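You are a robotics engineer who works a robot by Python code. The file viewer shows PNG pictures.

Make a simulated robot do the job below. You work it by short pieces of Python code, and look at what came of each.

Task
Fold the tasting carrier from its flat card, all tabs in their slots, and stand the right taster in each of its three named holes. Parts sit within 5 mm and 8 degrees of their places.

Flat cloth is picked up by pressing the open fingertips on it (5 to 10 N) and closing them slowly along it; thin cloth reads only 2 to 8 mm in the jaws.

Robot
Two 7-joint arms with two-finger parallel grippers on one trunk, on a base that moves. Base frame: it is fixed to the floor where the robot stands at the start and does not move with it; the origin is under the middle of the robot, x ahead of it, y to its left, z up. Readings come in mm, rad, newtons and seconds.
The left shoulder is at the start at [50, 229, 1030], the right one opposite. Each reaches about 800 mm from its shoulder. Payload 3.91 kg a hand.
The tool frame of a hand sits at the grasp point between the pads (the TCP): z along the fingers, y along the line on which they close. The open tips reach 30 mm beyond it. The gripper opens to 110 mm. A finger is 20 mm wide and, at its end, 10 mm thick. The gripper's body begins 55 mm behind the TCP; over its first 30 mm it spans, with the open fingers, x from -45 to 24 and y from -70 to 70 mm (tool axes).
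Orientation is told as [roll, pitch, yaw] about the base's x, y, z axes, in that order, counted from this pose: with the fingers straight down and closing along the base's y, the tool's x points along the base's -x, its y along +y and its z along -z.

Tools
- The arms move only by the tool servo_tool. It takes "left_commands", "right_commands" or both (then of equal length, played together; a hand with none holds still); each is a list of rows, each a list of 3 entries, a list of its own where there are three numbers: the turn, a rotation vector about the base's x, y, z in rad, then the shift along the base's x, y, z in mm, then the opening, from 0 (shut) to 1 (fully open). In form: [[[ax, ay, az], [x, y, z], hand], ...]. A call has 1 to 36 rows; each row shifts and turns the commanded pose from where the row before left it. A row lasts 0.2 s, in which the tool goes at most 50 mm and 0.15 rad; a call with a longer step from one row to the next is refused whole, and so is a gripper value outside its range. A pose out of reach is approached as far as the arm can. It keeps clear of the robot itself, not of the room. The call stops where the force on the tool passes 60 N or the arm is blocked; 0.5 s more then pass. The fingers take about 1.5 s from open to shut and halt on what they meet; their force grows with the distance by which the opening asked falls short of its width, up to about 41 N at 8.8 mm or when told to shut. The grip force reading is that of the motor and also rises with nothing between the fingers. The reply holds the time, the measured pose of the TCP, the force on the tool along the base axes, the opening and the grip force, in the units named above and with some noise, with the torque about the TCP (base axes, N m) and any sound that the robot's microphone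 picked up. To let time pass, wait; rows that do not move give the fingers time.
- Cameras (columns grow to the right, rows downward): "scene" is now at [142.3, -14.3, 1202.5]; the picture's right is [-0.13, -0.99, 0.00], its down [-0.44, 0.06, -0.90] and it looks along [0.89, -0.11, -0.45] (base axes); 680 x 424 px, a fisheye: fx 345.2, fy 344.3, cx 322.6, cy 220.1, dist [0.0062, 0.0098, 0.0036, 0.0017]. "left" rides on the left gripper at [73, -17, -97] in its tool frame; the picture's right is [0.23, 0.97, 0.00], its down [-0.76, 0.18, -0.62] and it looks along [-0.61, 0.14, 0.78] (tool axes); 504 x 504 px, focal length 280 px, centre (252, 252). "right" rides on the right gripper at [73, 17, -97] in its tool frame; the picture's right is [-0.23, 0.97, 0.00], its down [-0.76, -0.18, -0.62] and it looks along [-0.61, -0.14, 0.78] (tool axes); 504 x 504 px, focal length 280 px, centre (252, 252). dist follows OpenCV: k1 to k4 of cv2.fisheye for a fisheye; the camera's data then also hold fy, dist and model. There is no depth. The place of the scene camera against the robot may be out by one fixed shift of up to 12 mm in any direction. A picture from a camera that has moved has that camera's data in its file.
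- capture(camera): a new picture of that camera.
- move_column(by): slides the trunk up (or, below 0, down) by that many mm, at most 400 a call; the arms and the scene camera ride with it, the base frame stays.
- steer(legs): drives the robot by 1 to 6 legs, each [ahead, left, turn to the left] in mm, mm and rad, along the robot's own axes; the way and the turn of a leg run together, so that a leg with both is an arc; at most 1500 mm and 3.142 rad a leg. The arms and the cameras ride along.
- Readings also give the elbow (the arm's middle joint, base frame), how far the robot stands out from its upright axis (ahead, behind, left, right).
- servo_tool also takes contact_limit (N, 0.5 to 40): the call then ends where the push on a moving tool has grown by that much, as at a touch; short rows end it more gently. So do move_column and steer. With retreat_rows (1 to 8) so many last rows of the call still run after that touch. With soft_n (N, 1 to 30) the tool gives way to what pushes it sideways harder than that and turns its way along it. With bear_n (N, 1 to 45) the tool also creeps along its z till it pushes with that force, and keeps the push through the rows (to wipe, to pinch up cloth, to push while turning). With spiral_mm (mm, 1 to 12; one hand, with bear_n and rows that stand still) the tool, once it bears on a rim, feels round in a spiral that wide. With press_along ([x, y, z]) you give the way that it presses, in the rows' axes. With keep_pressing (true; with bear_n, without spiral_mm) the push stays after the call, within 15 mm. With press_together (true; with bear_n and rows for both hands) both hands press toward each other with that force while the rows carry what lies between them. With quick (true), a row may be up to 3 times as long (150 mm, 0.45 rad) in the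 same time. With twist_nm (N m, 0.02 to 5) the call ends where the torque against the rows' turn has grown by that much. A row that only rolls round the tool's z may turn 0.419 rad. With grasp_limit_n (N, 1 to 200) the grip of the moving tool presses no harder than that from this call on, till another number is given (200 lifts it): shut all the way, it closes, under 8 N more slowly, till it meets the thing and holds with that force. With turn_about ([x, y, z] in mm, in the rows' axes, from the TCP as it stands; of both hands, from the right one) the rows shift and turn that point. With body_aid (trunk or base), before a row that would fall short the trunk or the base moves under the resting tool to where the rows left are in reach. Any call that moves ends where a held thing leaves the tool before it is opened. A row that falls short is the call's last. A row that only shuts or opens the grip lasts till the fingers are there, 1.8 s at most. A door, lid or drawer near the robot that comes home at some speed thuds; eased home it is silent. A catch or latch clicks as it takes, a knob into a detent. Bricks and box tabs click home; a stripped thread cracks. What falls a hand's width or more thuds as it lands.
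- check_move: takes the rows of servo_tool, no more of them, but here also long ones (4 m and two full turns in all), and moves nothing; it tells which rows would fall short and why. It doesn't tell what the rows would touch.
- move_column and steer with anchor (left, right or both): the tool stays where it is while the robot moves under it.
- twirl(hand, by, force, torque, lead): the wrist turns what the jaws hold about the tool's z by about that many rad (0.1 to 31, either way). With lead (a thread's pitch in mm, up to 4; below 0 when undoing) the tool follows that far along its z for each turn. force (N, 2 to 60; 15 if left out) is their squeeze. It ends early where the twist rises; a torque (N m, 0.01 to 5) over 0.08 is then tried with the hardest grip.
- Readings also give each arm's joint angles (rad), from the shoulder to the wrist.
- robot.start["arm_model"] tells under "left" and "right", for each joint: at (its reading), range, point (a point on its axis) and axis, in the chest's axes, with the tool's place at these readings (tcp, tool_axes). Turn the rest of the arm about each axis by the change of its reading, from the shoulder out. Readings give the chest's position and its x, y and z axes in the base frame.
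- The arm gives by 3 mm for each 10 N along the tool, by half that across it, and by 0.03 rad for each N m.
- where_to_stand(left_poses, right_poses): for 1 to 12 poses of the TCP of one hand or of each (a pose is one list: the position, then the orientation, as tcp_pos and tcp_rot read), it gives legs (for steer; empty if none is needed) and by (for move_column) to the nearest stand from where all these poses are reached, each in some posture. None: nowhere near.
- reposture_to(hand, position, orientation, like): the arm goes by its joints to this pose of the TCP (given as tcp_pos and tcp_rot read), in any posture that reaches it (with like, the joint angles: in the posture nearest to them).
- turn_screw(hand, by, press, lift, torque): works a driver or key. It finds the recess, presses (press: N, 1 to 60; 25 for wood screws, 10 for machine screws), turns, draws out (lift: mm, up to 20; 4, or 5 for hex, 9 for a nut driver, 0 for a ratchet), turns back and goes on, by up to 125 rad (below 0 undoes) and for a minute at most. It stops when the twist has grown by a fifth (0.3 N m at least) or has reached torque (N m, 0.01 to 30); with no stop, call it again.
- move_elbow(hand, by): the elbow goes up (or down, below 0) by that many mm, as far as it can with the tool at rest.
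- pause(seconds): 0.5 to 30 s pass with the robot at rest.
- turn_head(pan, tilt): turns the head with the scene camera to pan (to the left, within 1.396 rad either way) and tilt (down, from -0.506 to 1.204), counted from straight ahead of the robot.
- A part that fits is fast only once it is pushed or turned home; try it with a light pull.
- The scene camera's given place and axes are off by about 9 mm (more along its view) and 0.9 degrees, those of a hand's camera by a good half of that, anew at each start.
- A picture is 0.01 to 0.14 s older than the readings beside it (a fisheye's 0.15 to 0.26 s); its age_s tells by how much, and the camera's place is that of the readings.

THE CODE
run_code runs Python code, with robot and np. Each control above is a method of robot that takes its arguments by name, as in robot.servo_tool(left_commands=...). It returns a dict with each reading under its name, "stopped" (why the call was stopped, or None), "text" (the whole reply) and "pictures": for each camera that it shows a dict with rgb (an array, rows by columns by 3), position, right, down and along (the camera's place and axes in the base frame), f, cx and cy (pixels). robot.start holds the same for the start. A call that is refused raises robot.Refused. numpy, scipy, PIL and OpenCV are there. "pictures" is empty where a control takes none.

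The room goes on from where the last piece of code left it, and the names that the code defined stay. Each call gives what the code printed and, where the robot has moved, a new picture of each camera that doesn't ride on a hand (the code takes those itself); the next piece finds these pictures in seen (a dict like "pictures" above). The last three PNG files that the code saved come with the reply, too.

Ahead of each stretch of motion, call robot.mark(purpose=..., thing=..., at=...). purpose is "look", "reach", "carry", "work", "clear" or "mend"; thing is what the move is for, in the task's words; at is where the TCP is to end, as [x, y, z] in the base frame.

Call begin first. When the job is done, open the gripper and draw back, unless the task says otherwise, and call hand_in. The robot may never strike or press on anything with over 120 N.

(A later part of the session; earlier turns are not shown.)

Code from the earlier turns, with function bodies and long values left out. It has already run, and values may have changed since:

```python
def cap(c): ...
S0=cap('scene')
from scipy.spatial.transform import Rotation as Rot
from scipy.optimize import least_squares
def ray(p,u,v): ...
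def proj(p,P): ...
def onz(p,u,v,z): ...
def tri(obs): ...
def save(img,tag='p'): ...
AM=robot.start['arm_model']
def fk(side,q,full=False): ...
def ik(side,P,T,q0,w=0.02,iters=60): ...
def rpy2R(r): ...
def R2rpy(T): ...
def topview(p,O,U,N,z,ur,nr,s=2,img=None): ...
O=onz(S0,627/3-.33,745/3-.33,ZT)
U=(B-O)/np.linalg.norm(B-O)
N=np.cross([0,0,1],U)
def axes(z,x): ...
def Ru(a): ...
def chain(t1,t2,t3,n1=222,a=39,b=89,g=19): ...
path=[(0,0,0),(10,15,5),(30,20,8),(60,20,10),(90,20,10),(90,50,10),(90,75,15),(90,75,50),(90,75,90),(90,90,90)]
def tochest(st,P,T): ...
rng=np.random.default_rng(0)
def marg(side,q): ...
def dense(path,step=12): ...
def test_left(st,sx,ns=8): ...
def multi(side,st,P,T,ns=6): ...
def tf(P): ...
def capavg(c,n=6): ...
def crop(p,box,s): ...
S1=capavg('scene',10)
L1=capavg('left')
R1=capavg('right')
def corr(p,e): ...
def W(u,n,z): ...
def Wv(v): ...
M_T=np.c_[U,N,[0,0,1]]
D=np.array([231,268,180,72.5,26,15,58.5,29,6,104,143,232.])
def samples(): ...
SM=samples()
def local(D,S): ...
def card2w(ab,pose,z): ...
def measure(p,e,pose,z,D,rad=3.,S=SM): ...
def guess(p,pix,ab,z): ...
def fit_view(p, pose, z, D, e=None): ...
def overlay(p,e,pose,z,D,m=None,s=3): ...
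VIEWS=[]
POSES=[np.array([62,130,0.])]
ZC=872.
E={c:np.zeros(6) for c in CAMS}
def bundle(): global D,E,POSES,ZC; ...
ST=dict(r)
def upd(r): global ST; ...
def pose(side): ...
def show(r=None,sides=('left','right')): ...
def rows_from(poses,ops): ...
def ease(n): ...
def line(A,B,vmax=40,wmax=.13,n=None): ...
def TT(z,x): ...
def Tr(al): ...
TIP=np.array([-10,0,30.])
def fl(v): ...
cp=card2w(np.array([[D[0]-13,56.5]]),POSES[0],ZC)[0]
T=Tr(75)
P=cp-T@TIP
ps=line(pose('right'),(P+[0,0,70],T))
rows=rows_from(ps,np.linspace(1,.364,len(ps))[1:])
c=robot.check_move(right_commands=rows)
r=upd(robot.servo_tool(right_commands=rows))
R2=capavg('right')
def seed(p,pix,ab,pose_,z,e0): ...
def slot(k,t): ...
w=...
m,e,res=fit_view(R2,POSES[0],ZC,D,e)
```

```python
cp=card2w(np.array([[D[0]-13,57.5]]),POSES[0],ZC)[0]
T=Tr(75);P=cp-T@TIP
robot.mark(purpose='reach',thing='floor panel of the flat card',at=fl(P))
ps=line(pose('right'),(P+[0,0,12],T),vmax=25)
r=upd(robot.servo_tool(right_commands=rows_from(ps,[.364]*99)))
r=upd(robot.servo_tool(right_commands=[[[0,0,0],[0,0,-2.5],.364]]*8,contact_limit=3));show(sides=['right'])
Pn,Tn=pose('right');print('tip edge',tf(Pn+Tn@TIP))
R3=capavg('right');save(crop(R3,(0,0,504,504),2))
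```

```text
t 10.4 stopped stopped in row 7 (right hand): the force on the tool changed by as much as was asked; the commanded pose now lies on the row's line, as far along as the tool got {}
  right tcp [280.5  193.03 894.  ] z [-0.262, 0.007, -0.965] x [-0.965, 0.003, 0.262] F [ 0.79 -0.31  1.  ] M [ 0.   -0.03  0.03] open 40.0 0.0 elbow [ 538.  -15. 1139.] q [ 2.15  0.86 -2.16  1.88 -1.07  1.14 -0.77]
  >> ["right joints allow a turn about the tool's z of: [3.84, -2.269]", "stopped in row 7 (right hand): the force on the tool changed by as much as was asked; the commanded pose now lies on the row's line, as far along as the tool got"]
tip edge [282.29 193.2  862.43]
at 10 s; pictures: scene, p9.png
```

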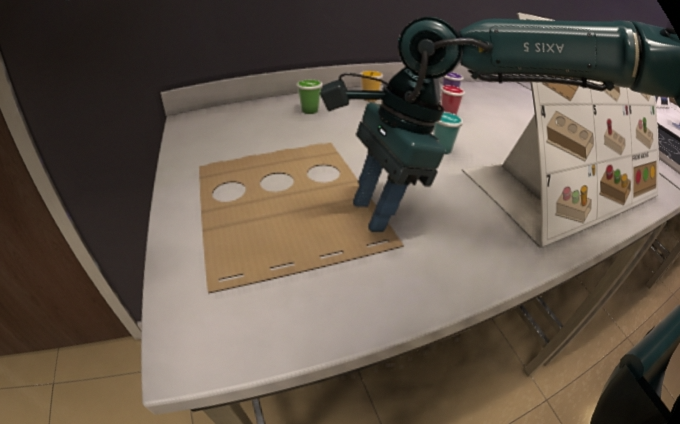

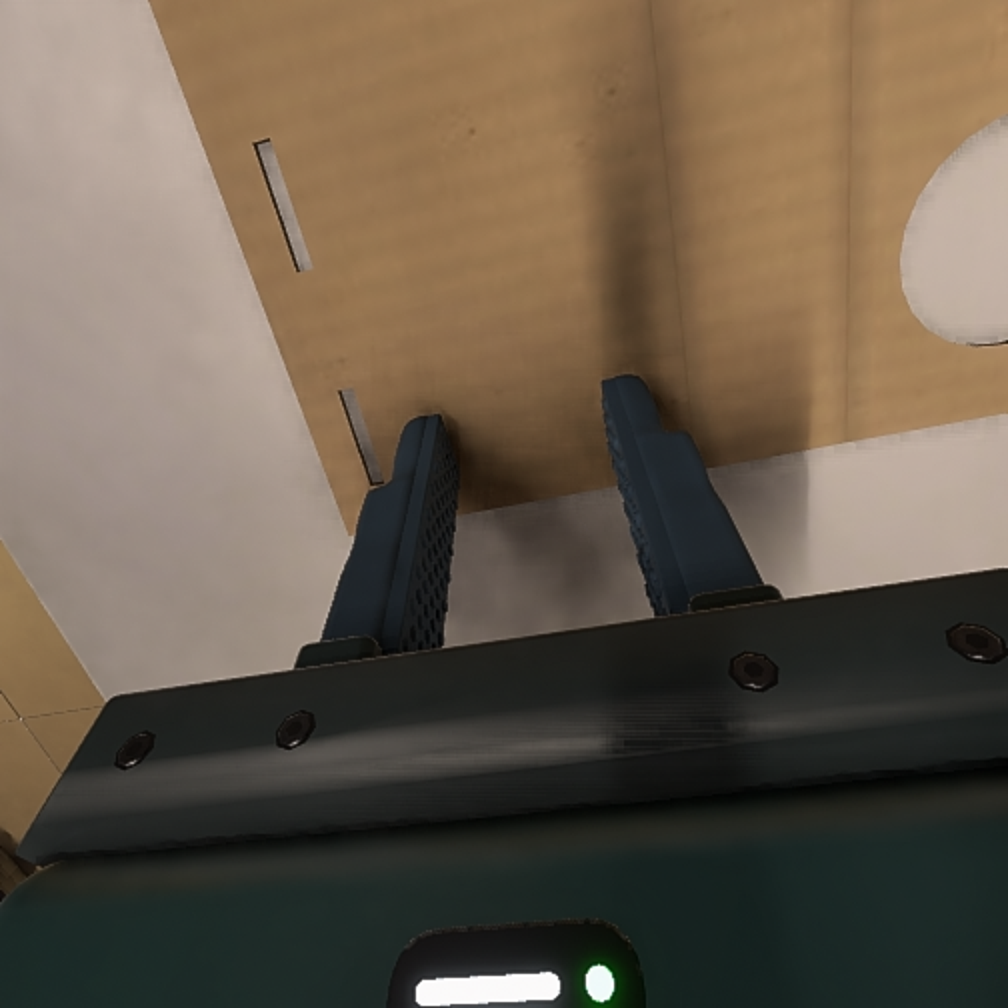

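```python
m,e,res=fit_view(R3,POSES[0],ZC,D,E['right']);print(len(m[0]),e,res)
VIEWS.append(dict(cam='right',p=R3,m=m,ep=0))
EXTRA=[lambda d,z,e,po:(z-862.6)/.8]
bundle()
ZT=ZC-1.5
for cam,p,pts in(('left',L1,[(764/3,5/3),(693/3,463/3),(620/3,895/3)]),('right',R1,[(1510/3,232/3),(1393/3,672/3)]),('scene',S1,[(167,116),(152,200),(142.5,340),(144,403)])):
    print(cam,[tf(onz(corr(p,E[cam]),u-.33,v-.33,ZT)) for u,v in pts])
Sc=corr(S1,E['scene'])
save(topview(Sc,O,U,N,ZT,(-50,800),(-50,700),1.5))
for nm,px in dict(green=(310.3,113.5),orange=(371.5,101.5),teal=(443,154)).items(): print(nm,tf(onz(Sc,*px,ZT)))
Rc=corr(R1,E['right'])
print('teal top',[tf(tri([(Sc,448.6,118.6),(Rc,549/3,820/3)])[0])],'red top',tf(tri([(Sc,453.4,90.2),(Rc,475/3,982/3)])[0]))
b0=tf(onz(Rc,357/3,301/3,ZT));print('board corner',b0,tf(onz(Rc,533/3,660/3,ZT)))
o,d=ray(Sc,519,14);k=(b0[0]-tf(o)[0])/(d@U);print('board top',tf(o+k*d))
```

```text
54 [-5.82  0.25 -2.74  0.03  0.07 -0.28] 0.16608235457911558
D [228.88 265.23 176.35  71.78  24.75  13.56  57.85  27.97   4.55 101.44 140.25 228.17] 
ZC 862.7 +- 0.8 
E {'scene': array([-0.1 ,  9.19, 27.39,  0.23, -0.17,  0.18]), 'left': array([-3.03,  1.41,  2.15,  0.11, -0.22,  0.16]), 'right': array([-5.37,  0.07, -2.19, -0.2 ,  0.14, -0.2 ])} 
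poses [[ 67.06 136.01   0.18]] +- [1.25 1.19 0.22] rms 0.24345842217714553
left [array([-11.3 ,  59.54, 861.21]), array([-14.23, 234.89, 861.21]), array([-15.31, 560.89, 861.21])]
right [array([ -7.4 , 157.26, 861.21]), array([ -9.79, 382.36, 861.21])]
scene [array([-11.01, 673.1 , 861.21]), array([-10.42, 335.61, 861.21]), array([ -8.64,  93.02, 861.21]), array([ -8.08,  23.98, 861.21])]
green [297.78 541.68 861.21]
orange [449.98 569.46 861.21]
teal [472.43 314.76 861.21]
teal top [array([477.83, 326.15, 924.28])] red top [584.72 455.75 923.76]
board corner [474.73  68.83 861.21] [472.66 259.21 861.21]
board top [ 474.73  216.79 1124.32]
at 10 s; pictures: p10.png
```

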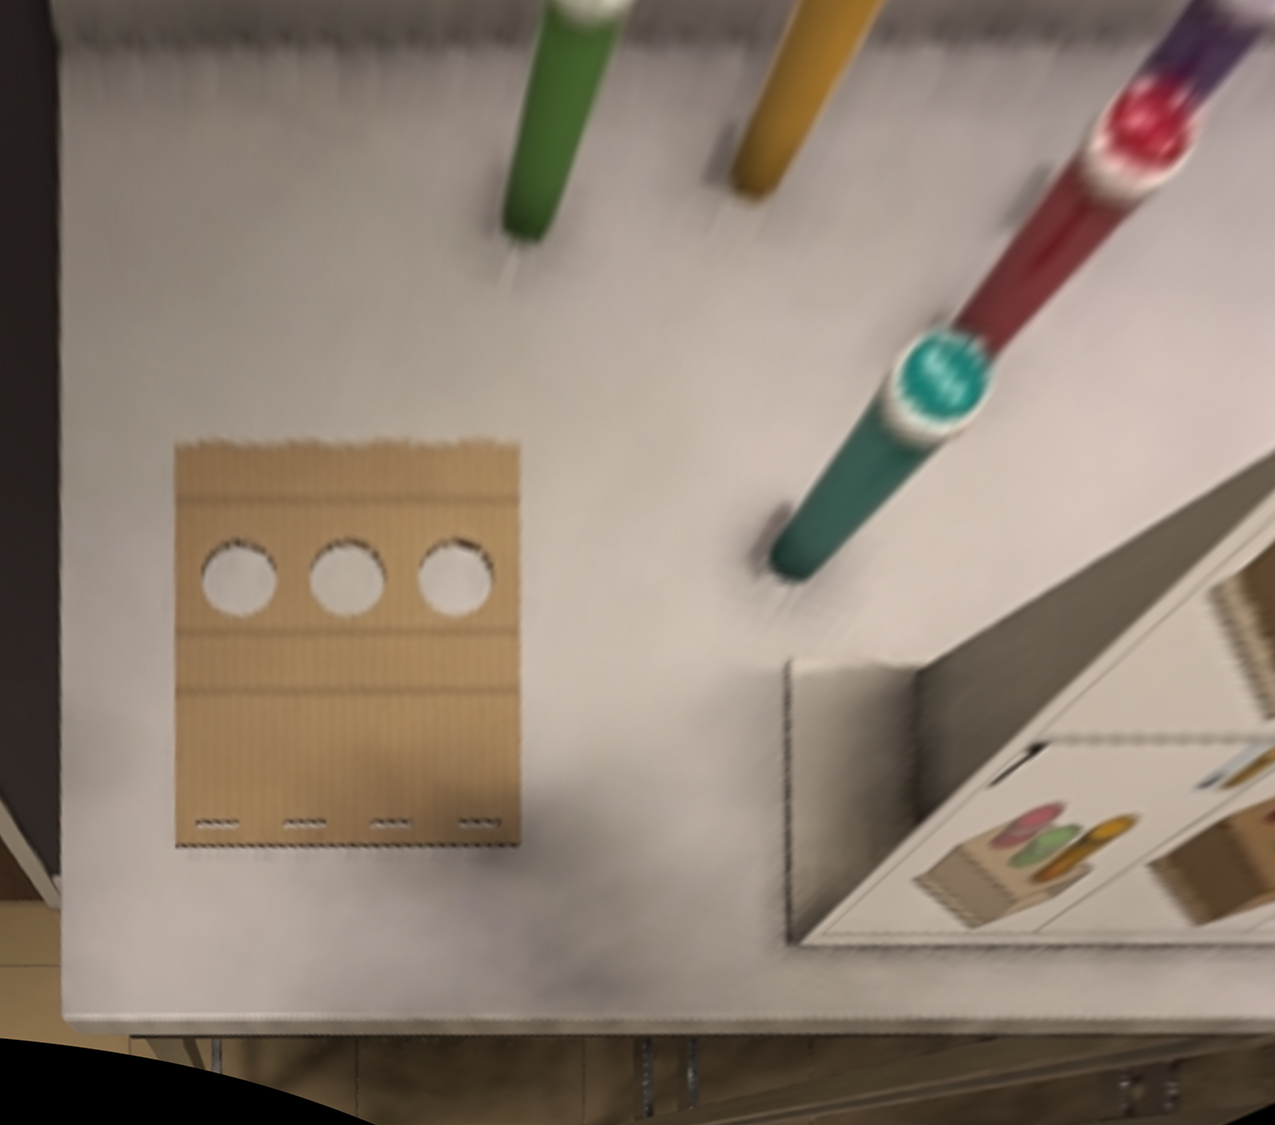

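```python
Pn,Tn=pose('right');c0=Pn+Tn@TIP
def slidepose(s):
    T=Tr(75-42*s);return (c0-118*s*U-T@TIP,T)
ss=np.linspace(0,1,13)
sp=[(Pn,Tn)]+[slidepose(s) for s in ss[1:]]
print(robot.check_move(right_commands=rows_from(sp,[.364]*99))['text'])
robot.mark(purpose='work',thing='slide the flat card over the table edge',at=fl(sp[-1][0]))
rows=[[[0,0,0],[0,0,0],.364]]*2+rows_from(sp[:5],[.364]*99)
r=upd(robot.servo_tool(right_commands=rows,bear_n=6,press_along=[0,0,-1]));show(sides=['right'])
Pn,Tn=pose('right');print('tip edge',tf(Pn+Tn@TIP))
R4=capavg('right',3);save(crop(R4,(0,0,504,504),2))
```

```text
every row is in reach
t 12.1 stopped None {}
  right tcp [249.55 193.73 893.9 ] z [-0.479, 0.001, -0.878] x [-0.878, -0.001, 0.479] F [1.48 1.1  5.1 ] M [-0.03 -0.05 -0.03] open 39.9 0.1 elbow [ 551.  -15. 1112.] q [ 2.04  0.92 -2.08  1.88 -0.96  1.02 -0.86]
  >> ["right joints allow a turn about the tool's z of: [4.189, -2.269]"]
tip edge [243.94 193.79 862.78]
at 12 s; pictures: scene, p11.png
```

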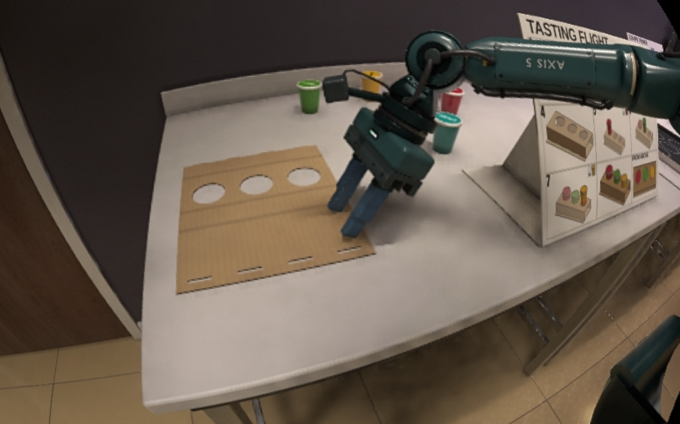

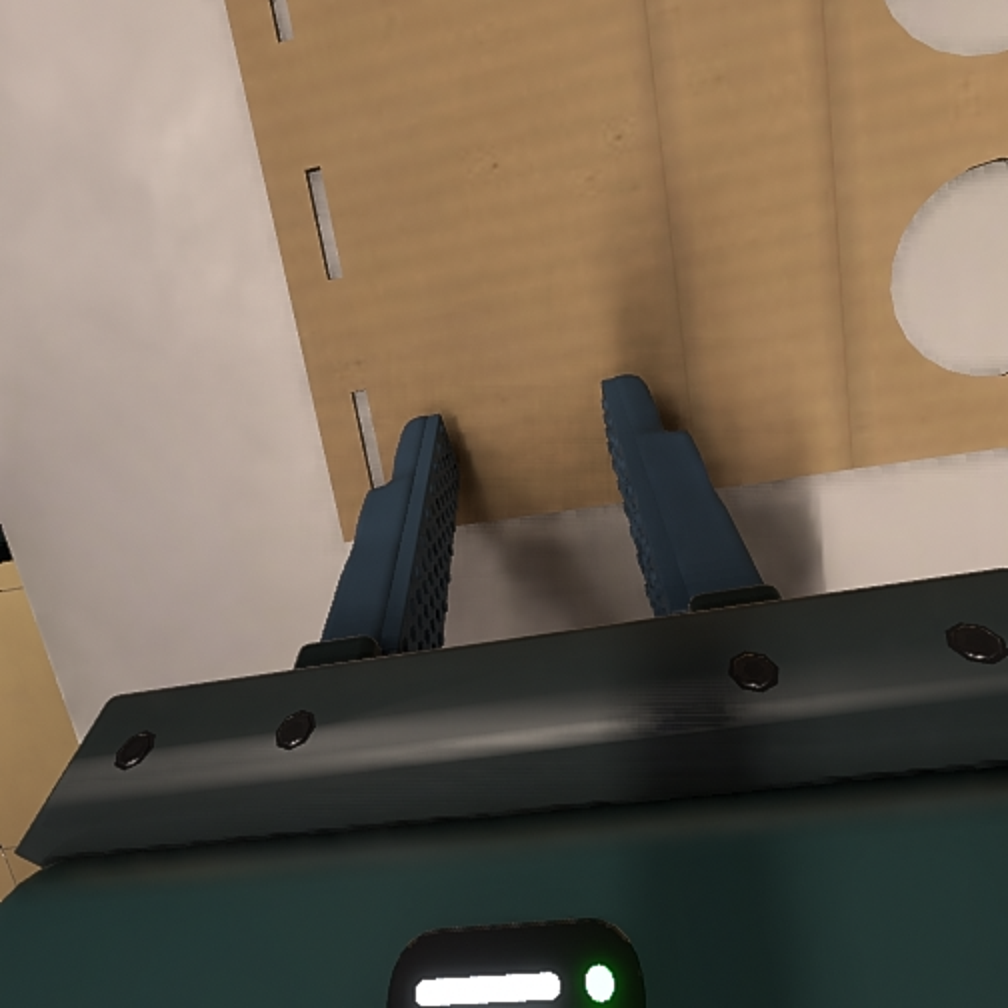

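```python
def fit_pose(p,cam,pose0,z=None,S=SM):
    z=ZC if z is None else z;po=np.array(pose0,float)
    for rad in(8,5,3,2):
        m=measure(p,E[cam],po,z,D,rad,S);Ss=[a[0] for a in m];px=np.array([a[1] for a in m]);nr=np.array([a[2] for a in m]);ab,_=local(D,Ss)
        f=lambda v:((proj(corr(p,E[cam]),card2w(ab,v,z))-px)*nr).sum(1)
        po=least_squares(f,po,loss='soft_l1',f_scale=.5).x
    return po,len(m),np.median(abs(f(po)))
print(fit_pose(R4,'right',POSES[0]+[-38,0,0]),fit_pose(seen['scene'],'scene',POSES[0]+[-38,0,0]))
S0c=corr(S0,E['scene'])
X,res=tri([(S0c,501.3,104.5),(Sc,519.3,14)]);BT=tf(X);print('board top',BT,res)
X,res=tri([(S0c,482,273.7),(Sc,543.5,247)]);print('board bottom',tf(X),res)
BB=np.array([474.7,68.8,861])
def chest(): 
    return np.array(ST['chest position']),np.array(ST['chest axes']).T
def links(side,q):
    c,A=chest();p,t,pts,ax=fk(side,q,True);return np.array([tf(c+A@x) for x in list(pts)+[p]])
def segd(a,b,c,d):
    s=np.linspace(0,1,60)[:,None];return np.linalg.norm((a+(b-a)*s)[:,None]-(c+(d-c)*s)[None],axis=2).min()
q=np.array(ST['right_joint angles']);c,A=chest()
for Pp,Tp in sp[4::2]:
    q,e1,e2=ik('right',A.T@(Pp-c),A.T@Tp,q,w=0);Lk=links('right',q)
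    print(Lk[3],Lk[5],'forearm axis to board edge',segd(Lk[3],Lk[5],BB,BT).round())
```

```text
(array([ 29.61, 144.15,  -1.87]), 66, np.float64(0.1462530693470658)) (array([ 30.7 , 144.6 ,  -1.81]), 201, np.float64(0.1746306706407574))
board top [ 489.38  229.68 1125.17] [1.8, 1.8]
board bottom [473.65  65.32 868.31] [0.2, 0.2]
[ 552.34  -13.54 1113.5 ] [ 340.9   193.24 1059.66] forearm axis to board edge 98.0
[ 556.29  -13.18 1100.26] [ 344.54  193.24 1046.25] forearm axis to board edge 90.0
[ 559.02  -11.84 1085.74] [ 346.37  193.23 1030.1 ] forearm axis to board edge 82.0
[ 560.35   -9.47 1069.51] [ 346.08  193.22 1011.46] forearm axis to board edge 74.0
[ 560.08   -6.18 1050.97] [343.37 193.21 990.59] forearm axis to board edge 66.0
at 12 s; pictures: none, as the robot has not moved
```

```python
def Rz(deg): return Rot.from_rotvec([0,0,np.radians(deg)]).as_matrix()
def slideto(u1,al0,al1,y0,y1,n):
    Pn,Tn=pose('right');c=Pn+Tn@TIP;u0=tf(c)[0];out=[(Pn,Tn)]
    for s in np.linspace(0,1,n+1)[1:]:
        T=Rz(y0+(y1-y0)*s)@Tr(al0+(al1-al0)*s);out.append((c+(u1-u0)*s*U-T@TIP,T))
    return out
sp=slideto(200,61,46,0,2,5)
r=upd(robot.servo_tool(right_commands=[[[0,0,0],[0,0,0],.364]]+rows_from(sp,[.364]*99),bear_n=11,press_along=[0,0,-1]));show(sides=['right'])
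Pn,Tn=pose('right');print('tip edge',tf(Pn+Tn@TIP))
R5=capavg('right',3);S5=capavg('scene',3)
g=np.array([29.6-44,144,-1.8])
print(fit_pose(R5,'right',g),fit_pose(S5,'scene',g))
```

```text
t 13.8 stopped None {}
  right tcp [213.89 194.21 891.8 ] z [-0.699, -0.021, -0.715] x [-0.715, -0.027, 0.699] F [ 2.98 -0.32  7.5 ] M [-0.09  0.05  0.03] open 40.3 0.2 elbow [ 555.  -11. 1078.] q [ 1.86  0.95 -1.95  1.86 -0.79  0.88 -1.05]
  >> ["right joints allow a turn about the tool's z of: [4.538, -2.094]"]
tip edge [200.08 193.84 863.36]
(array([-12.99, 142.68,  -1.87]), 84, np.float64(0.27963112510031135)) (array([-11.04, 145.02,  -2.01]), 187, np.float64(0.19550615288149803))
at 14 s; pictures: scene
```

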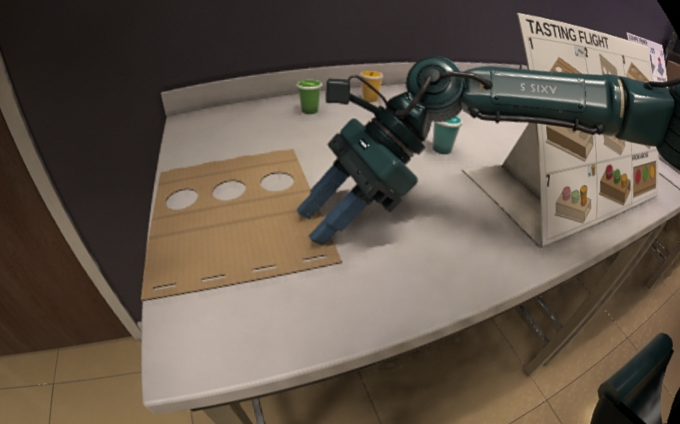

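```python
A1=D[10]-D[9];B1=D[11]-D[10];G1=18.5
def cardR(po): return M_T@Rz(po[2])
def gripose(po,ang,a_tcp=5.,zc=None,g=None):
    zc=ZC-.8 if zc is None else zc
    b,z,th=chain(*ang,n1=D[9],a=A1,b=B1,g=G1 if g is None else g)
    P=card2w(np.array([[a_tcp,b]]),po,zc+z)[0]
    return P,cardR(po)@Ru(th)@axes([1,0,0],[0,-1,0])
def track(po,dz=0,ns=6,step=15):
    c,A=chest();c=c+[0,0,dz];rg=np.array(AM['left']['range']);res=[]
    for k in range(ns):
        q=np.array([1.52,.51,-2.13,.81,.49,1.37,2.69])+(rng.normal(0,.3,7) if k else 0);qs=[];err=0
        for i,a in enumerate(dense(path,step)):
            P,T=gripose(po,a);q,e,er=ik('left',A.T@(P-c),A.T@T,q,iters=60 if i==0 else 20);qs.append(q);err=max(err,e+er*300)
        res.append((err>3,-min(marg('left',q) for q in qs),err,np.array(qs)))
    return sorted(res,key=lambda x:x[:2])[0]
print(tf(chest()[0]))
for po in([-62,145,-2],[-68,110,-4],[-68,85,-4],[-62,85,-2],[-75,85,-6]):
    b=track(np.array(po),ns=3);print(po,b[0],round(-b[1],2),round(b[2],1),b[3][0],b[3][-1])
```

```text
[  85.15 -243.66 1030.5 ]
[-62, 145, -2] True 0.16 14.5 [ 1.32  0.34 -1.75  0.37  0.16  1.57  2.83] [ 0.5   1.03 -0.7   1.85 -0.5   1.01 -1.55]
[-68, 110, -4] False 0.32 0.1 [ 1.47  0.41 -2.24  0.63  0.58  1.53  2.67] [ 0.57  1.18 -0.88  1.95 -0.32  0.97 -1.72]
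[-68, 85, -4] False 0.36 0.0 [ 1.51  0.54 -2.17  0.88  0.49  1.4   2.62] [ 0.58  1.26 -0.95  2.04 -0.25  0.92 -1.81]
[-62, 85, -2] False 0.33 0.0 [ 1.46  0.59 -2.04  0.92  0.39  1.34  2.66] [ 0.54  1.26 -0.92  2.06 -0.25  0.87 -1.81]
[-75, 85, -6] False 0.36 0.1 [ 1.51  0.51 -2.21  0.83  0.51  1.46  2.62] [ 0.6   1.26 -0.97  2.01 -0.25  0.98 -1.8 ]
at 14 s; pictures: none, as the robot has not moved
```

```python
Pn,Tn=pose('right');c=Pn+Tn@TIP;tgt=W(149,134,c[2]);sp=[(Pn,Tn)]
for s in ease(8)[1:]:
    T=Rz(2+2*s)@Tr(46-13*s);sp.append((c+(tgt-c)*s-T@TIP,T))
robot.mark(purpose='work',thing='slide the flat card over the table edge',at=fl(sp[-1][0]))
r=upd(robot.servo_tool(right_commands=rows_from(sp,[.364]*99)+[[[0,0,0],[0,0,0],.364]]*2,bear_n=12,press_along=[0,0,-1]));show(sides=['right'])
Pn,Tn=pose('right');print('tip edge',tf(Pn+Tn@TIP))
R6=capavg('right',3);S6=capavg('scene',4)
g=np.array([-69,95,-4.5])
pr=fit_pose(R6,'right',g);psn=fit_pose(S6,'scene',g);print(pr,psn)
save(overlay(R6,E['right'],pr[0],ZC,D,None,2));save(overlay(S6,E['scene'],psn[0],ZC,D,None,2))
```

```text
t 16.0 stopped None {}
  right tcp [170.39 136.18 887.1 ] z [-0.844, -0.05, -0.533] x [-0.532, -0.044, 0.846] F [ 3.68  2.07 12.9 ] M [0.19 0.16 0.03] open 39.9 0.1 elbow [ 570.  -22. 1047.] q [ 1.7   1.02 -1.87  2.06 -0.71  0.67 -1.14]
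  >> ["right joints allow a turn about the tool's z of: [4.887, -2.094]"]
tip edge [150.38 135.12 862.64]
(array([-68.39,  99.92,  -9.44]), 2, np.float64(2.1057652021400086e-08)) (array([-80.32, 105.  ,  -9.95]), 15, np.float64(0.1683707589161769))
at 16 s; pictures: scene, p12.png, p13.png
```

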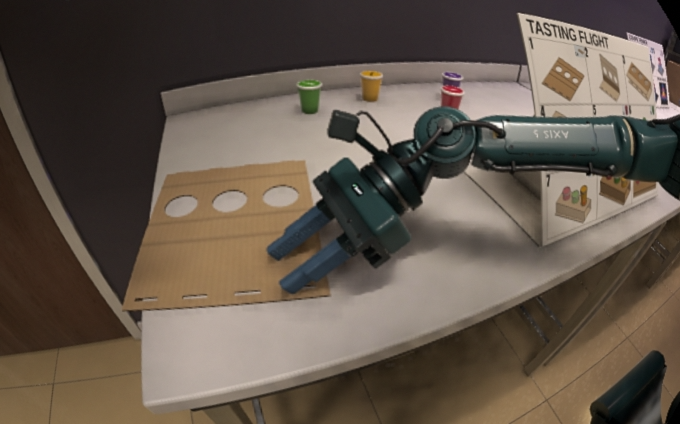

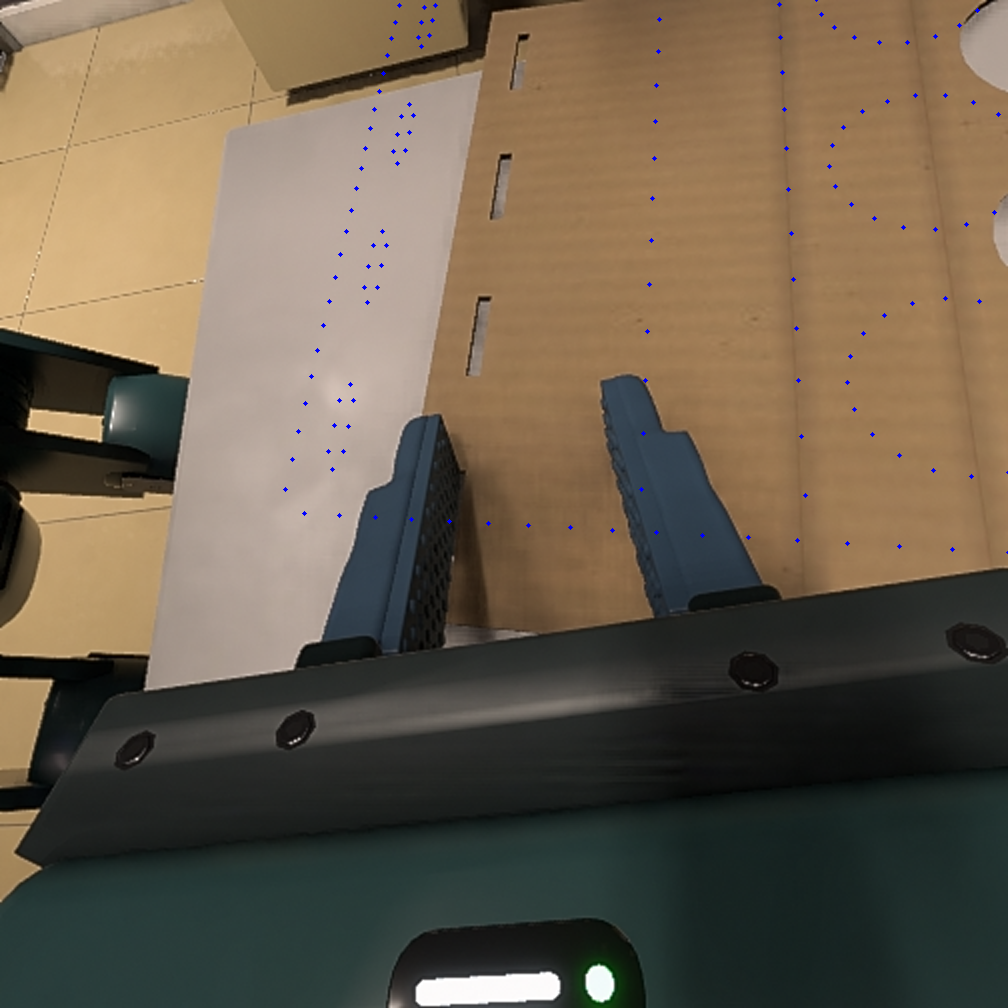

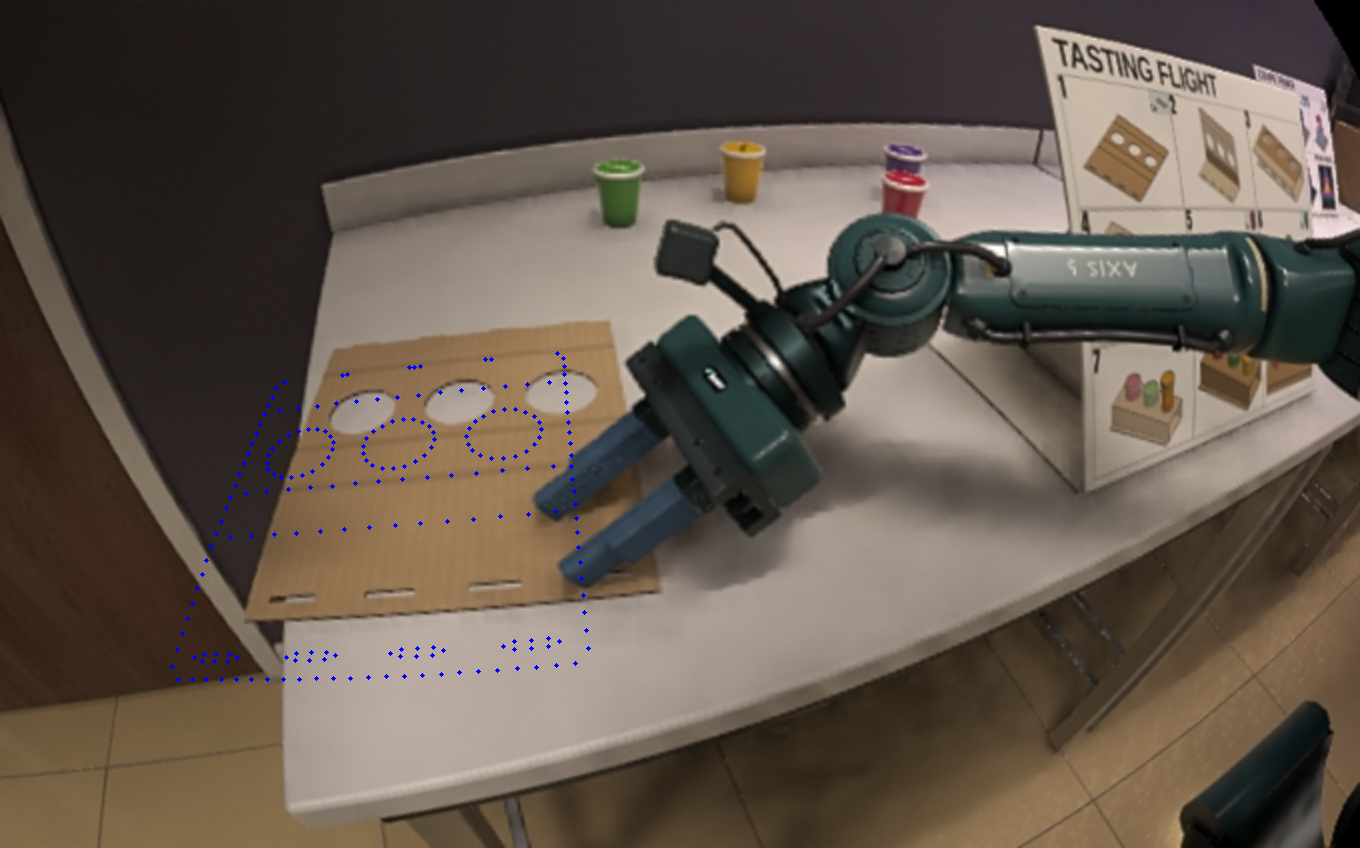

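```python
def guess2(p,cam,pix,ab,z=None):
    z=ZC if z is None else z
    f=lambda v:(proj(corr(p,E[cam]),card2w(np.array(ab,float),v,z))-np.array(pix)).ravel()
    return least_squares(f,[0,130,0]).x
g=guess2(S6,'scene',np.array([(246,620),(661,592),(334,349),(610,322)])/2-.25,[(0,0),(D[0],0),(0,D[1]),(D[0],D[1])]);print(g)
pr=fit_pose(R6,'right',g);psn=fit_pose(S6,'scene',g);print(pr,psn)
def w2card(P,po):
    t=tf(P);c,s=np.cos(np.radians(po[2])),np.sin(np.radians(po[2]));d=t[:2]-po[:2]
    return np.array([c*d[0]+s*d[1],-s*d[0]+c*d[1],t[2]-ZC])
po=pr[0]
for y in(-25,25):print('finger on card',w2card(Pn+Tn@np.array([-10,y,30]),po))
print('wall 2 left edge',tf(card2w(np.array([[0,247.]]),po,ZC)[0]))
save(crop(S6,(230,200,400,320),7))
save(overlay(R6,E['right'],po,ZC,D,None,2))
```

```text
[-34.24 135.22  -9.91]
(array([-35.02, 134.17,  -9.9 ]), 67, np.float64(0.6809010322040729)) (array([-34.65, 136.08,  -9.79]), 174, np.float64(0.28273775040580623))
finger on card [188.37   8.53  -0.34]
finger on card [176.56  57.11   0.19]
wall 2 left edge [  7.47 377.49 862.71]
at 16 s; pictures: p14.png, p15.png
```

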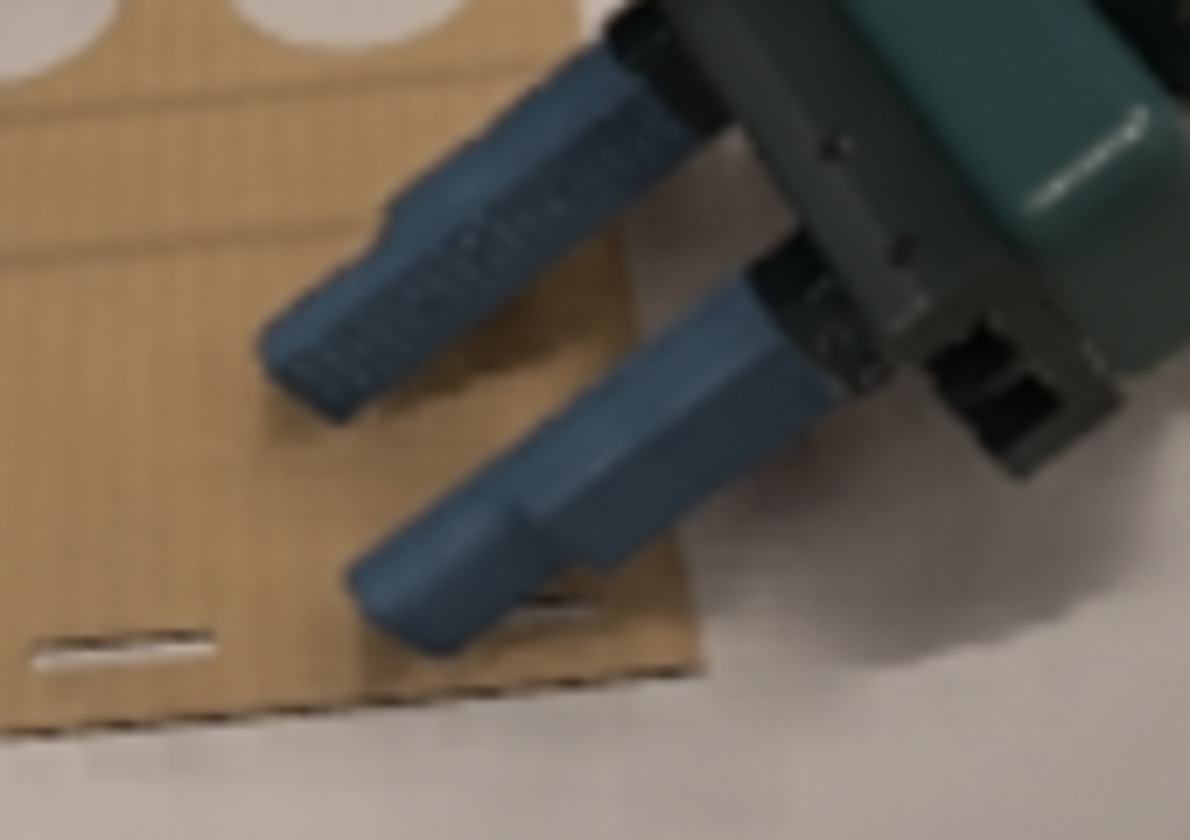

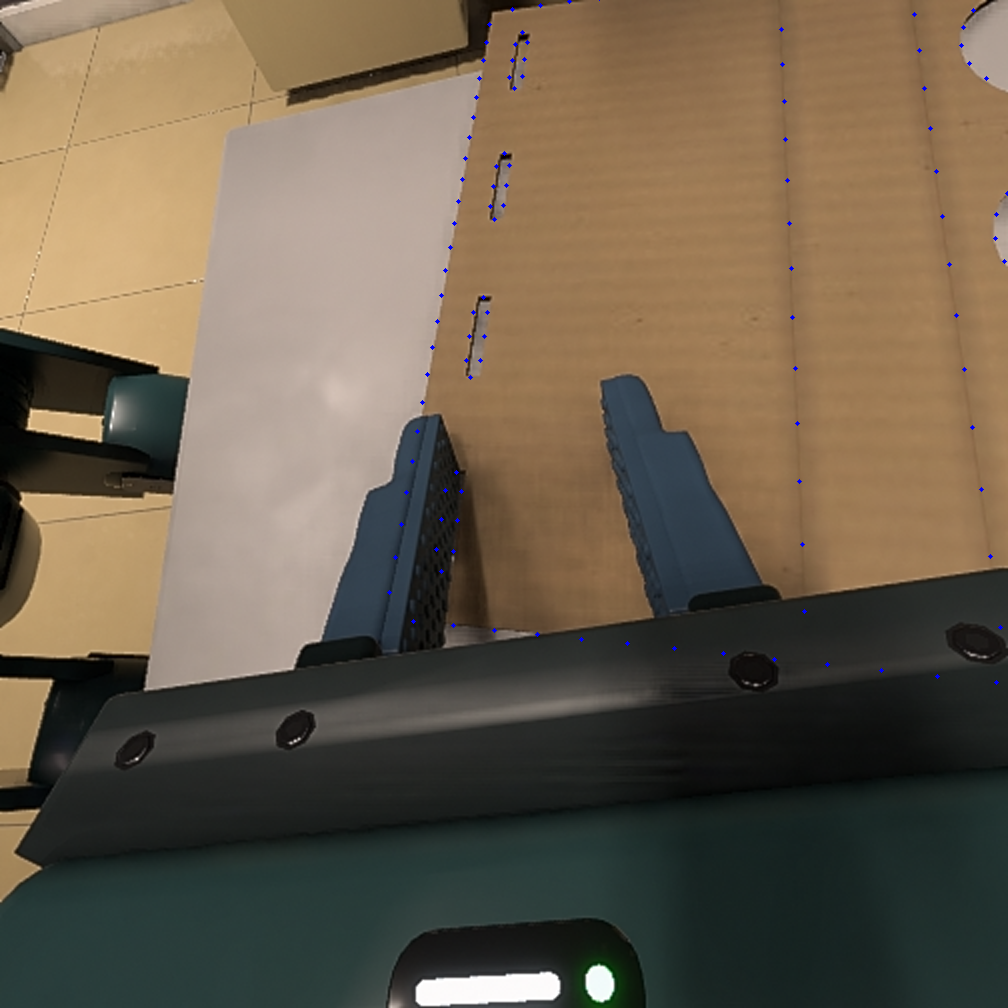

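```python
PO=np.array([-35.0,134.6,-9.85])
def Tl(yaw,roll=0): return M_T@Rz(yaw)@Ru(np.radians(roll))@axes([1,0,0],[0,-1,0])
c,A=chest()
print('cabinet corner',tf(onz(S0c,88/3,1030/3,0)))
for P in (W(-130,158,950),W(-46,158,862),W(-80,110,862)):
    for q0 in([1.5,.9,-1.7,1.9,.3,.8,2.6],[1.9,.8,-2.2,2.0,.5,.8,2.4]):
        q,e,er=ik('left',A.T@(P-c),A.T@Tl(-4),q0);print(tf(P),q,round(e,1),round(marg('left',q),2),links('left',q)[3])
Ppre=W(-130,160,950);qpre,_,_=ik('left',A.T@(Ppre-c),A.T@Tl(-4),[1.5,.9,-1.7,1.9,.3,.8,2.6])
q0=np.array(ST['left_joint angles'])
for s in np.linspace(0,1,9):
    q=q0+(qpre-q0)*s;p,t=fk('left',q);f=lambda v:tf(c+A@(p+t@np.array(v))).round()
    print(round(s,2),f([0,0,0]),f([0,65,30]),f([0,-65,30]),f([90,-17,-97]),links('left',q)[3].round())
```

```text
cabinet corner [-1430.93   -16.53     0.  ]
[-130.  158.  950.] [ 1.61  1.32 -1.88  1.8   0.07  1.17  2.86] 0.0 0.15 [-438.    -93.5  1028.88]
[-130.  158.  950.] [ 1.93  1.27 -2.26  1.8   0.18  1.18  2.75] 0.0 0.25 [-434.25  -85.75 1055.61]
[-46. 158. 862.] [ 1.39  1.1  -1.9   1.8   0.15  0.95  2.58] 0.0 0.43 [-408.88  -34.19  996.53]
[-46. 158. 862.] [ 1.62  1.04 -2.2   1.8   0.33  0.98  2.42] 0.0 0.36 [-400.51  -17.5  1027.88]
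[-80. 110. 862.] [ 1.36  1.28 -1.9   1.94  0.07  0.98  2.57] 0.0 0.43 [-433.95  -85.88 1001.95]
[-80. 110. 862.] [ 1.65  1.23 -2.25  1.94  0.21  1.    2.44] 0.0 0.32 [-429.23  -70.3  1027.54]
0.0 [ -32.  156. 1189.] [ -97.  156. 1159.] [  33.  155. 1159.] [ -16.   65. 1286.] [-255.    9. 1240.]
0.12 [ -43.  164. 1149.] [ -90.  121. 1116.] [  14.  198. 1122.] [   6.  117. 1264.] [-286.   18. 1210.]
0.25 [ -52.  167. 1112.] [ -62.   97. 1097.] [ -23.  219. 1073.] [   1.  191. 1232.] [-315.   21. 1178.]
0.38 [ -61.  166. 1079.] [ -29.  103. 1092.] [ -63.  206. 1019.] [ -40.  260. 1171.] [-342.   17. 1147.]
0.5 [ -70.  164. 1050.] [ -11.  139. 1081.] [-91. 163. 981.] [-103.  288. 1084.] [-367.    6. 1116.]
0.62 [ -81.  162. 1024.] [ -17.  184. 1048.] [-97. 114. 974.] [-167.  259.  996.] [-389.  -11. 1088.]
0.75 [ -94.  161. 1000.] [-43. 210. 990.] [-91.  89. 994.] [-210.  186.  941.] [-409.  -33. 1063.]
0.88 [-110.  160.  976.] [-75. 199. 927.] [ -87.  107. 1018.] [-227.  111.  936.] [-425.  -61. 1043.]
1.0 [-130.  160.  950.] [-100.  158.  885.] [-100.  158. 1015.] [-233.   77.  967.] [-437.  -92. 1029.]
at 16 s; pictures: none, as the robot has not moved
```

```python
robot.mark(purpose='reach',thing='overhanging corner of the flat card',at=fl(W(-46,158,862)))
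r=upd(robot.reposture_to(hand='left',position=fl(Ppre),orientation=[float(x) for x in R2rpy(Tl(-4))],like=[1.93,1.27,-2.26,1.8,.18,1.18,2.75]));show()
L2=capavg('left',4)
save(overlay(L2,E['left'],PO,ZC,D,None,2))
```

```text
t 21.9 stopped None {}
  left tcp [-130.24  159.31  949.4 ] z [0.997, -0.071, 0.001] x [-0.071, -0.997, 0.004] F [-0.13  0.05  0.2 ] M [-0.   -0.02  0.02] open 110.1 0.0 elbow [-432.  -84. 1052.] q [ 1.84  1.28 -2.17  1.78  0.16  1.18  2.77]
  right tcp [168.94 137.72 886.2 ] z [-0.845, -0.054, -0.532] x [-0.53, -0.044, 0.847] F [ 2.53  1.45 11.7 ] M [0.22 0.22 0.01] open 39.9 0.0 elbow [ 571.  -22. 1049.] q [ 1.69  1.02 -1.87  2.06 -0.71  0.66 -1.15]
at 22 s; pictures: scene, p16.png
```

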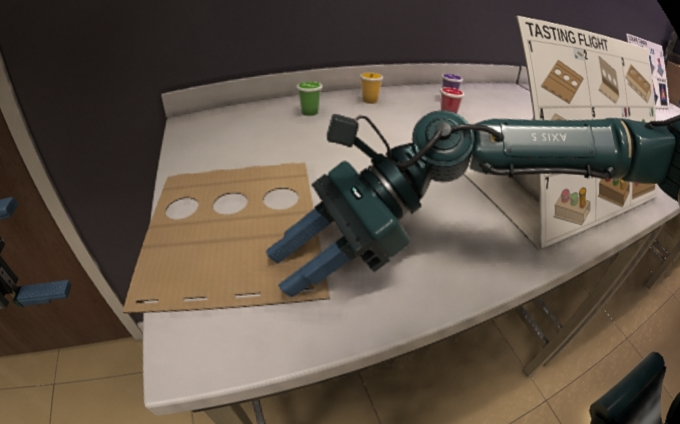

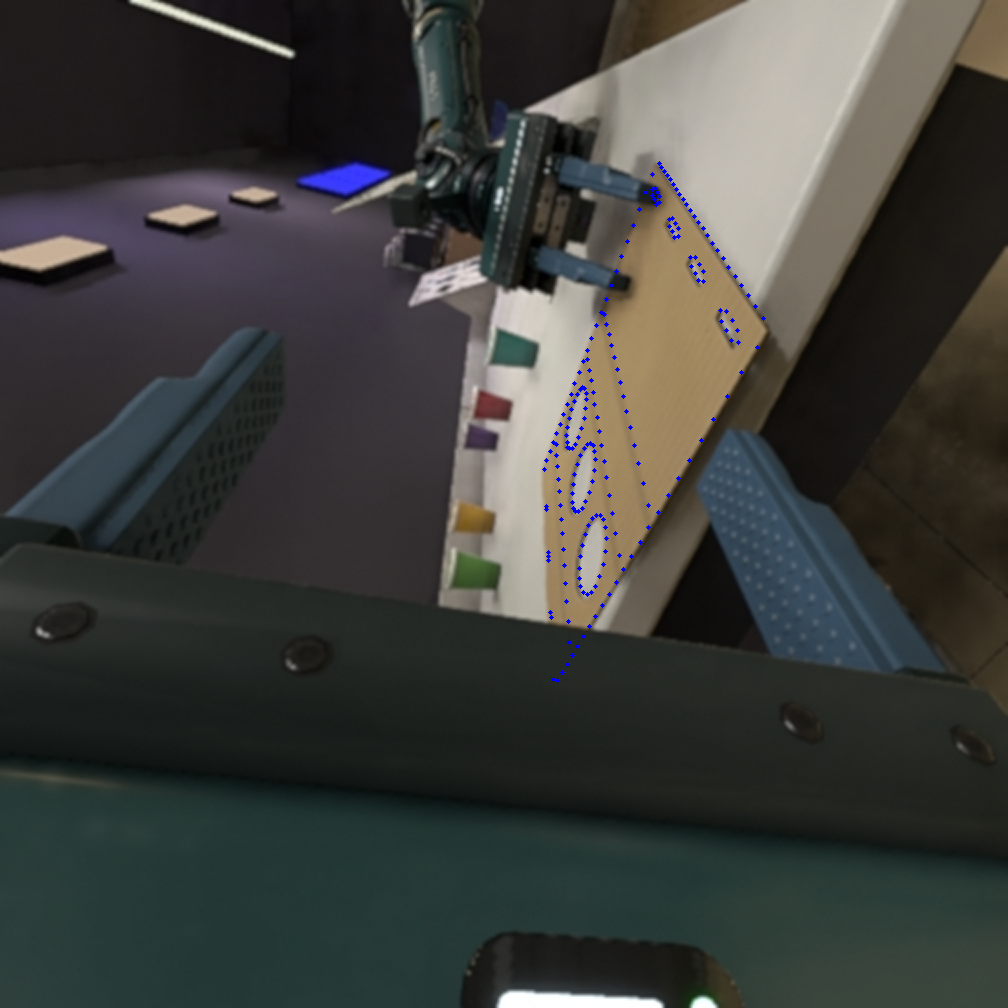

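```python
R7=capavg('right',4);S7=capavg('scene',5)
POSES.append(PO.copy())
for cam,p in(('left',L2),('right',R7),('scene',S7)):
    m,e,res=fit_view(p,PO,ZC,D,E[cam]);print(cam,len(m[0]),e,res);VIEWS.append(dict(cam=cam,p=p,m=m,ep=1))
bundle();ZT=ZC-1.5
for cam,p,pts in(('left',L1,[(764/3,5/3),(693/3,463/3),(620/3,895/3)]),('right',R1,[(1510/3,232/3),(1393/3,672/3)])):
    print(cam,[tf(onz(corr(p,E[cam]),u-.33,v-.33,ZT-3)) for u,v in pts])
save(crop(L2,(300,100,460,330),6))
```

```text
left 179 [-1.2   0.53  5.19  0.39 -0.15  0.05] 0.1043954235681015
right 70 [-4.66  0.71 -4.25 -0.22 -0.   -0.3 ] 0.0846154215315008
scene 174 [ 1.35  8.37 27.83  0.03 -0.32  0.08] 0.0955254221533474
D [229.51 265.97 176.86  71.95  24.78  13.63  57.94  27.92   4.52 101.71 140.7  228.95] 
ZC 862.2 +- 0.6 
E {'scene': array([-0.49,  9.76, 26.44,  0.16, -0.29,  0.09]), 'left': array([-1.12,  1.7 ,  1.86,  0.24, -0.16,  0.06]), 'right': array([-5.46, -1.  , -2.91, -0.27,  0.18, -0.29])} 
poses [[ 65.75 135.5    0.29]
 [-37.7  134.13  -9.84]] +- [0.76 0.93 0.13 0.9  1.05 0.15] rms 0.24393616020511774
left [array([-12.73,  58.05, 857.71]), array([-16.05, 234.91, 857.71]), array([-17.8 , 562.89, 857.71])]
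right [array([ -9.92, 156.91, 857.71]), array([-12.91, 384.05, 857.71])]
at 22 s; pictures: p17.png
```

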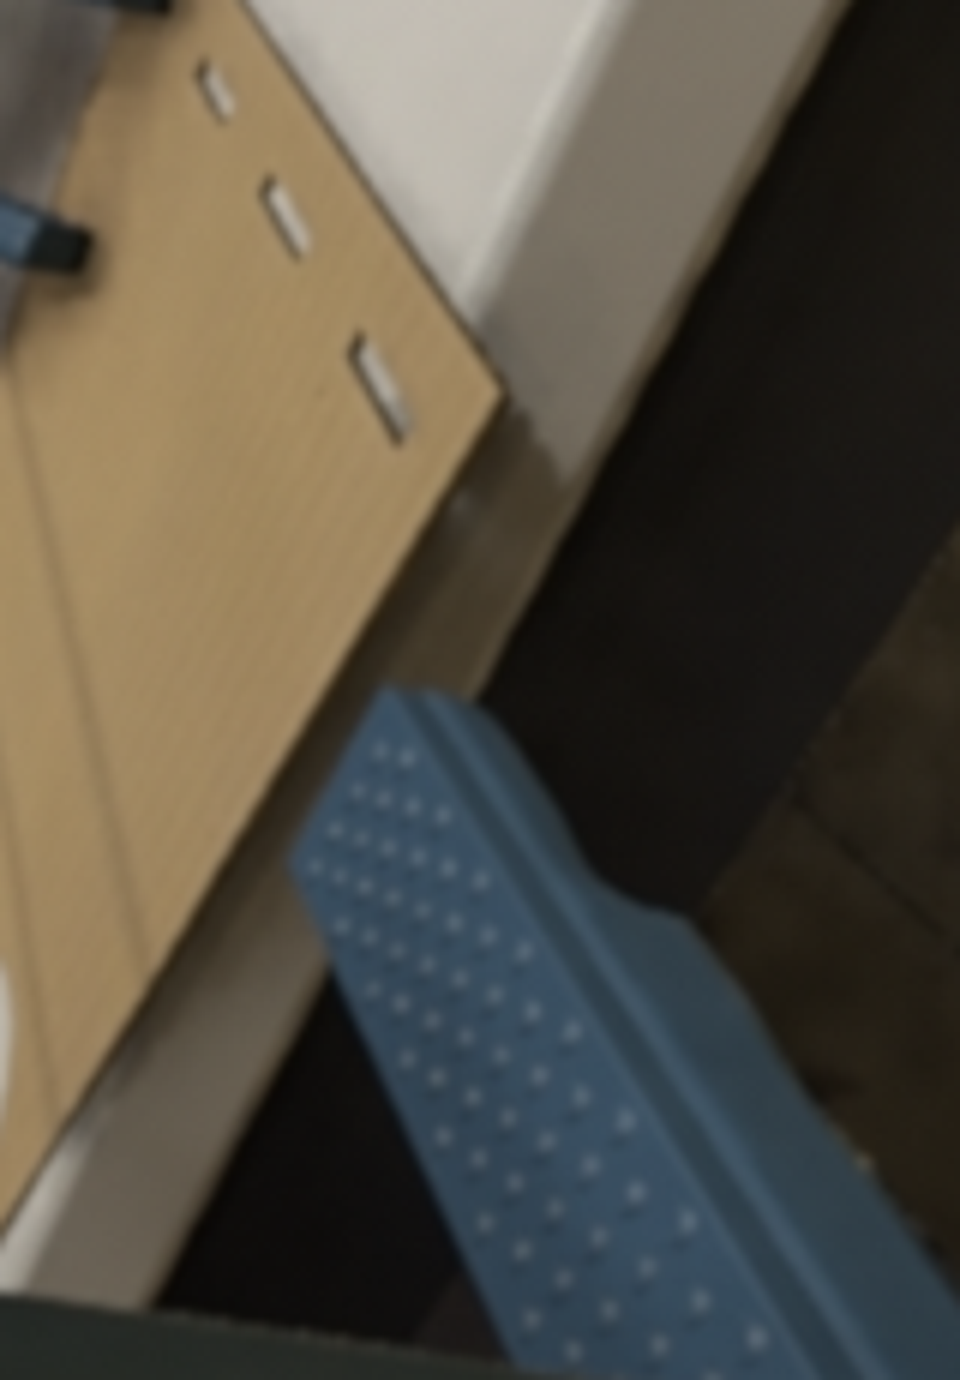

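```python
PO=POSES[1].copy()
Tg=Tl(-6);tip=W(-19.5,150,862.4);Pg=tip-30*Tg[:,2]
robot.mark(purpose='reach',thing='overhanging corner of the flat card',at=fl(Pg))
ps=line(pose('left'),(Pg-24*Tg[:,2],Tg),vmax=22)
rows=rows_from(ps,np.linspace(.8,.22,len(ps)-1))+[[[0,0,0],[0,0,0],.22]]
r=upd(robot.servo_tool(left_commands=rows));show(sides=['left'])
L3=capavg('left',3)
save(overlay(L3,E['left'],PO,ZC,D,None,2))
```

```text
t 23.4 stopped None {}
  left tcp [-72.21 157.49 863.2 ] z [0.995, -0.1, -0.002] x [-0.1, -0.995, -0.006] F [-0.22 -0.97 -0.1 ] M [ 0.02 -0.02 -0.02] open 24.1 0.1 elbow [-409.  -31. 1025.] q [ 1.58  1.08 -2.15  1.75  0.24  1.07  2.48]
  >> ["left joints allow a turn about the tool's z of: [6.283, -0.698]"]
at 23 s; pictures: scene, p18.png
```

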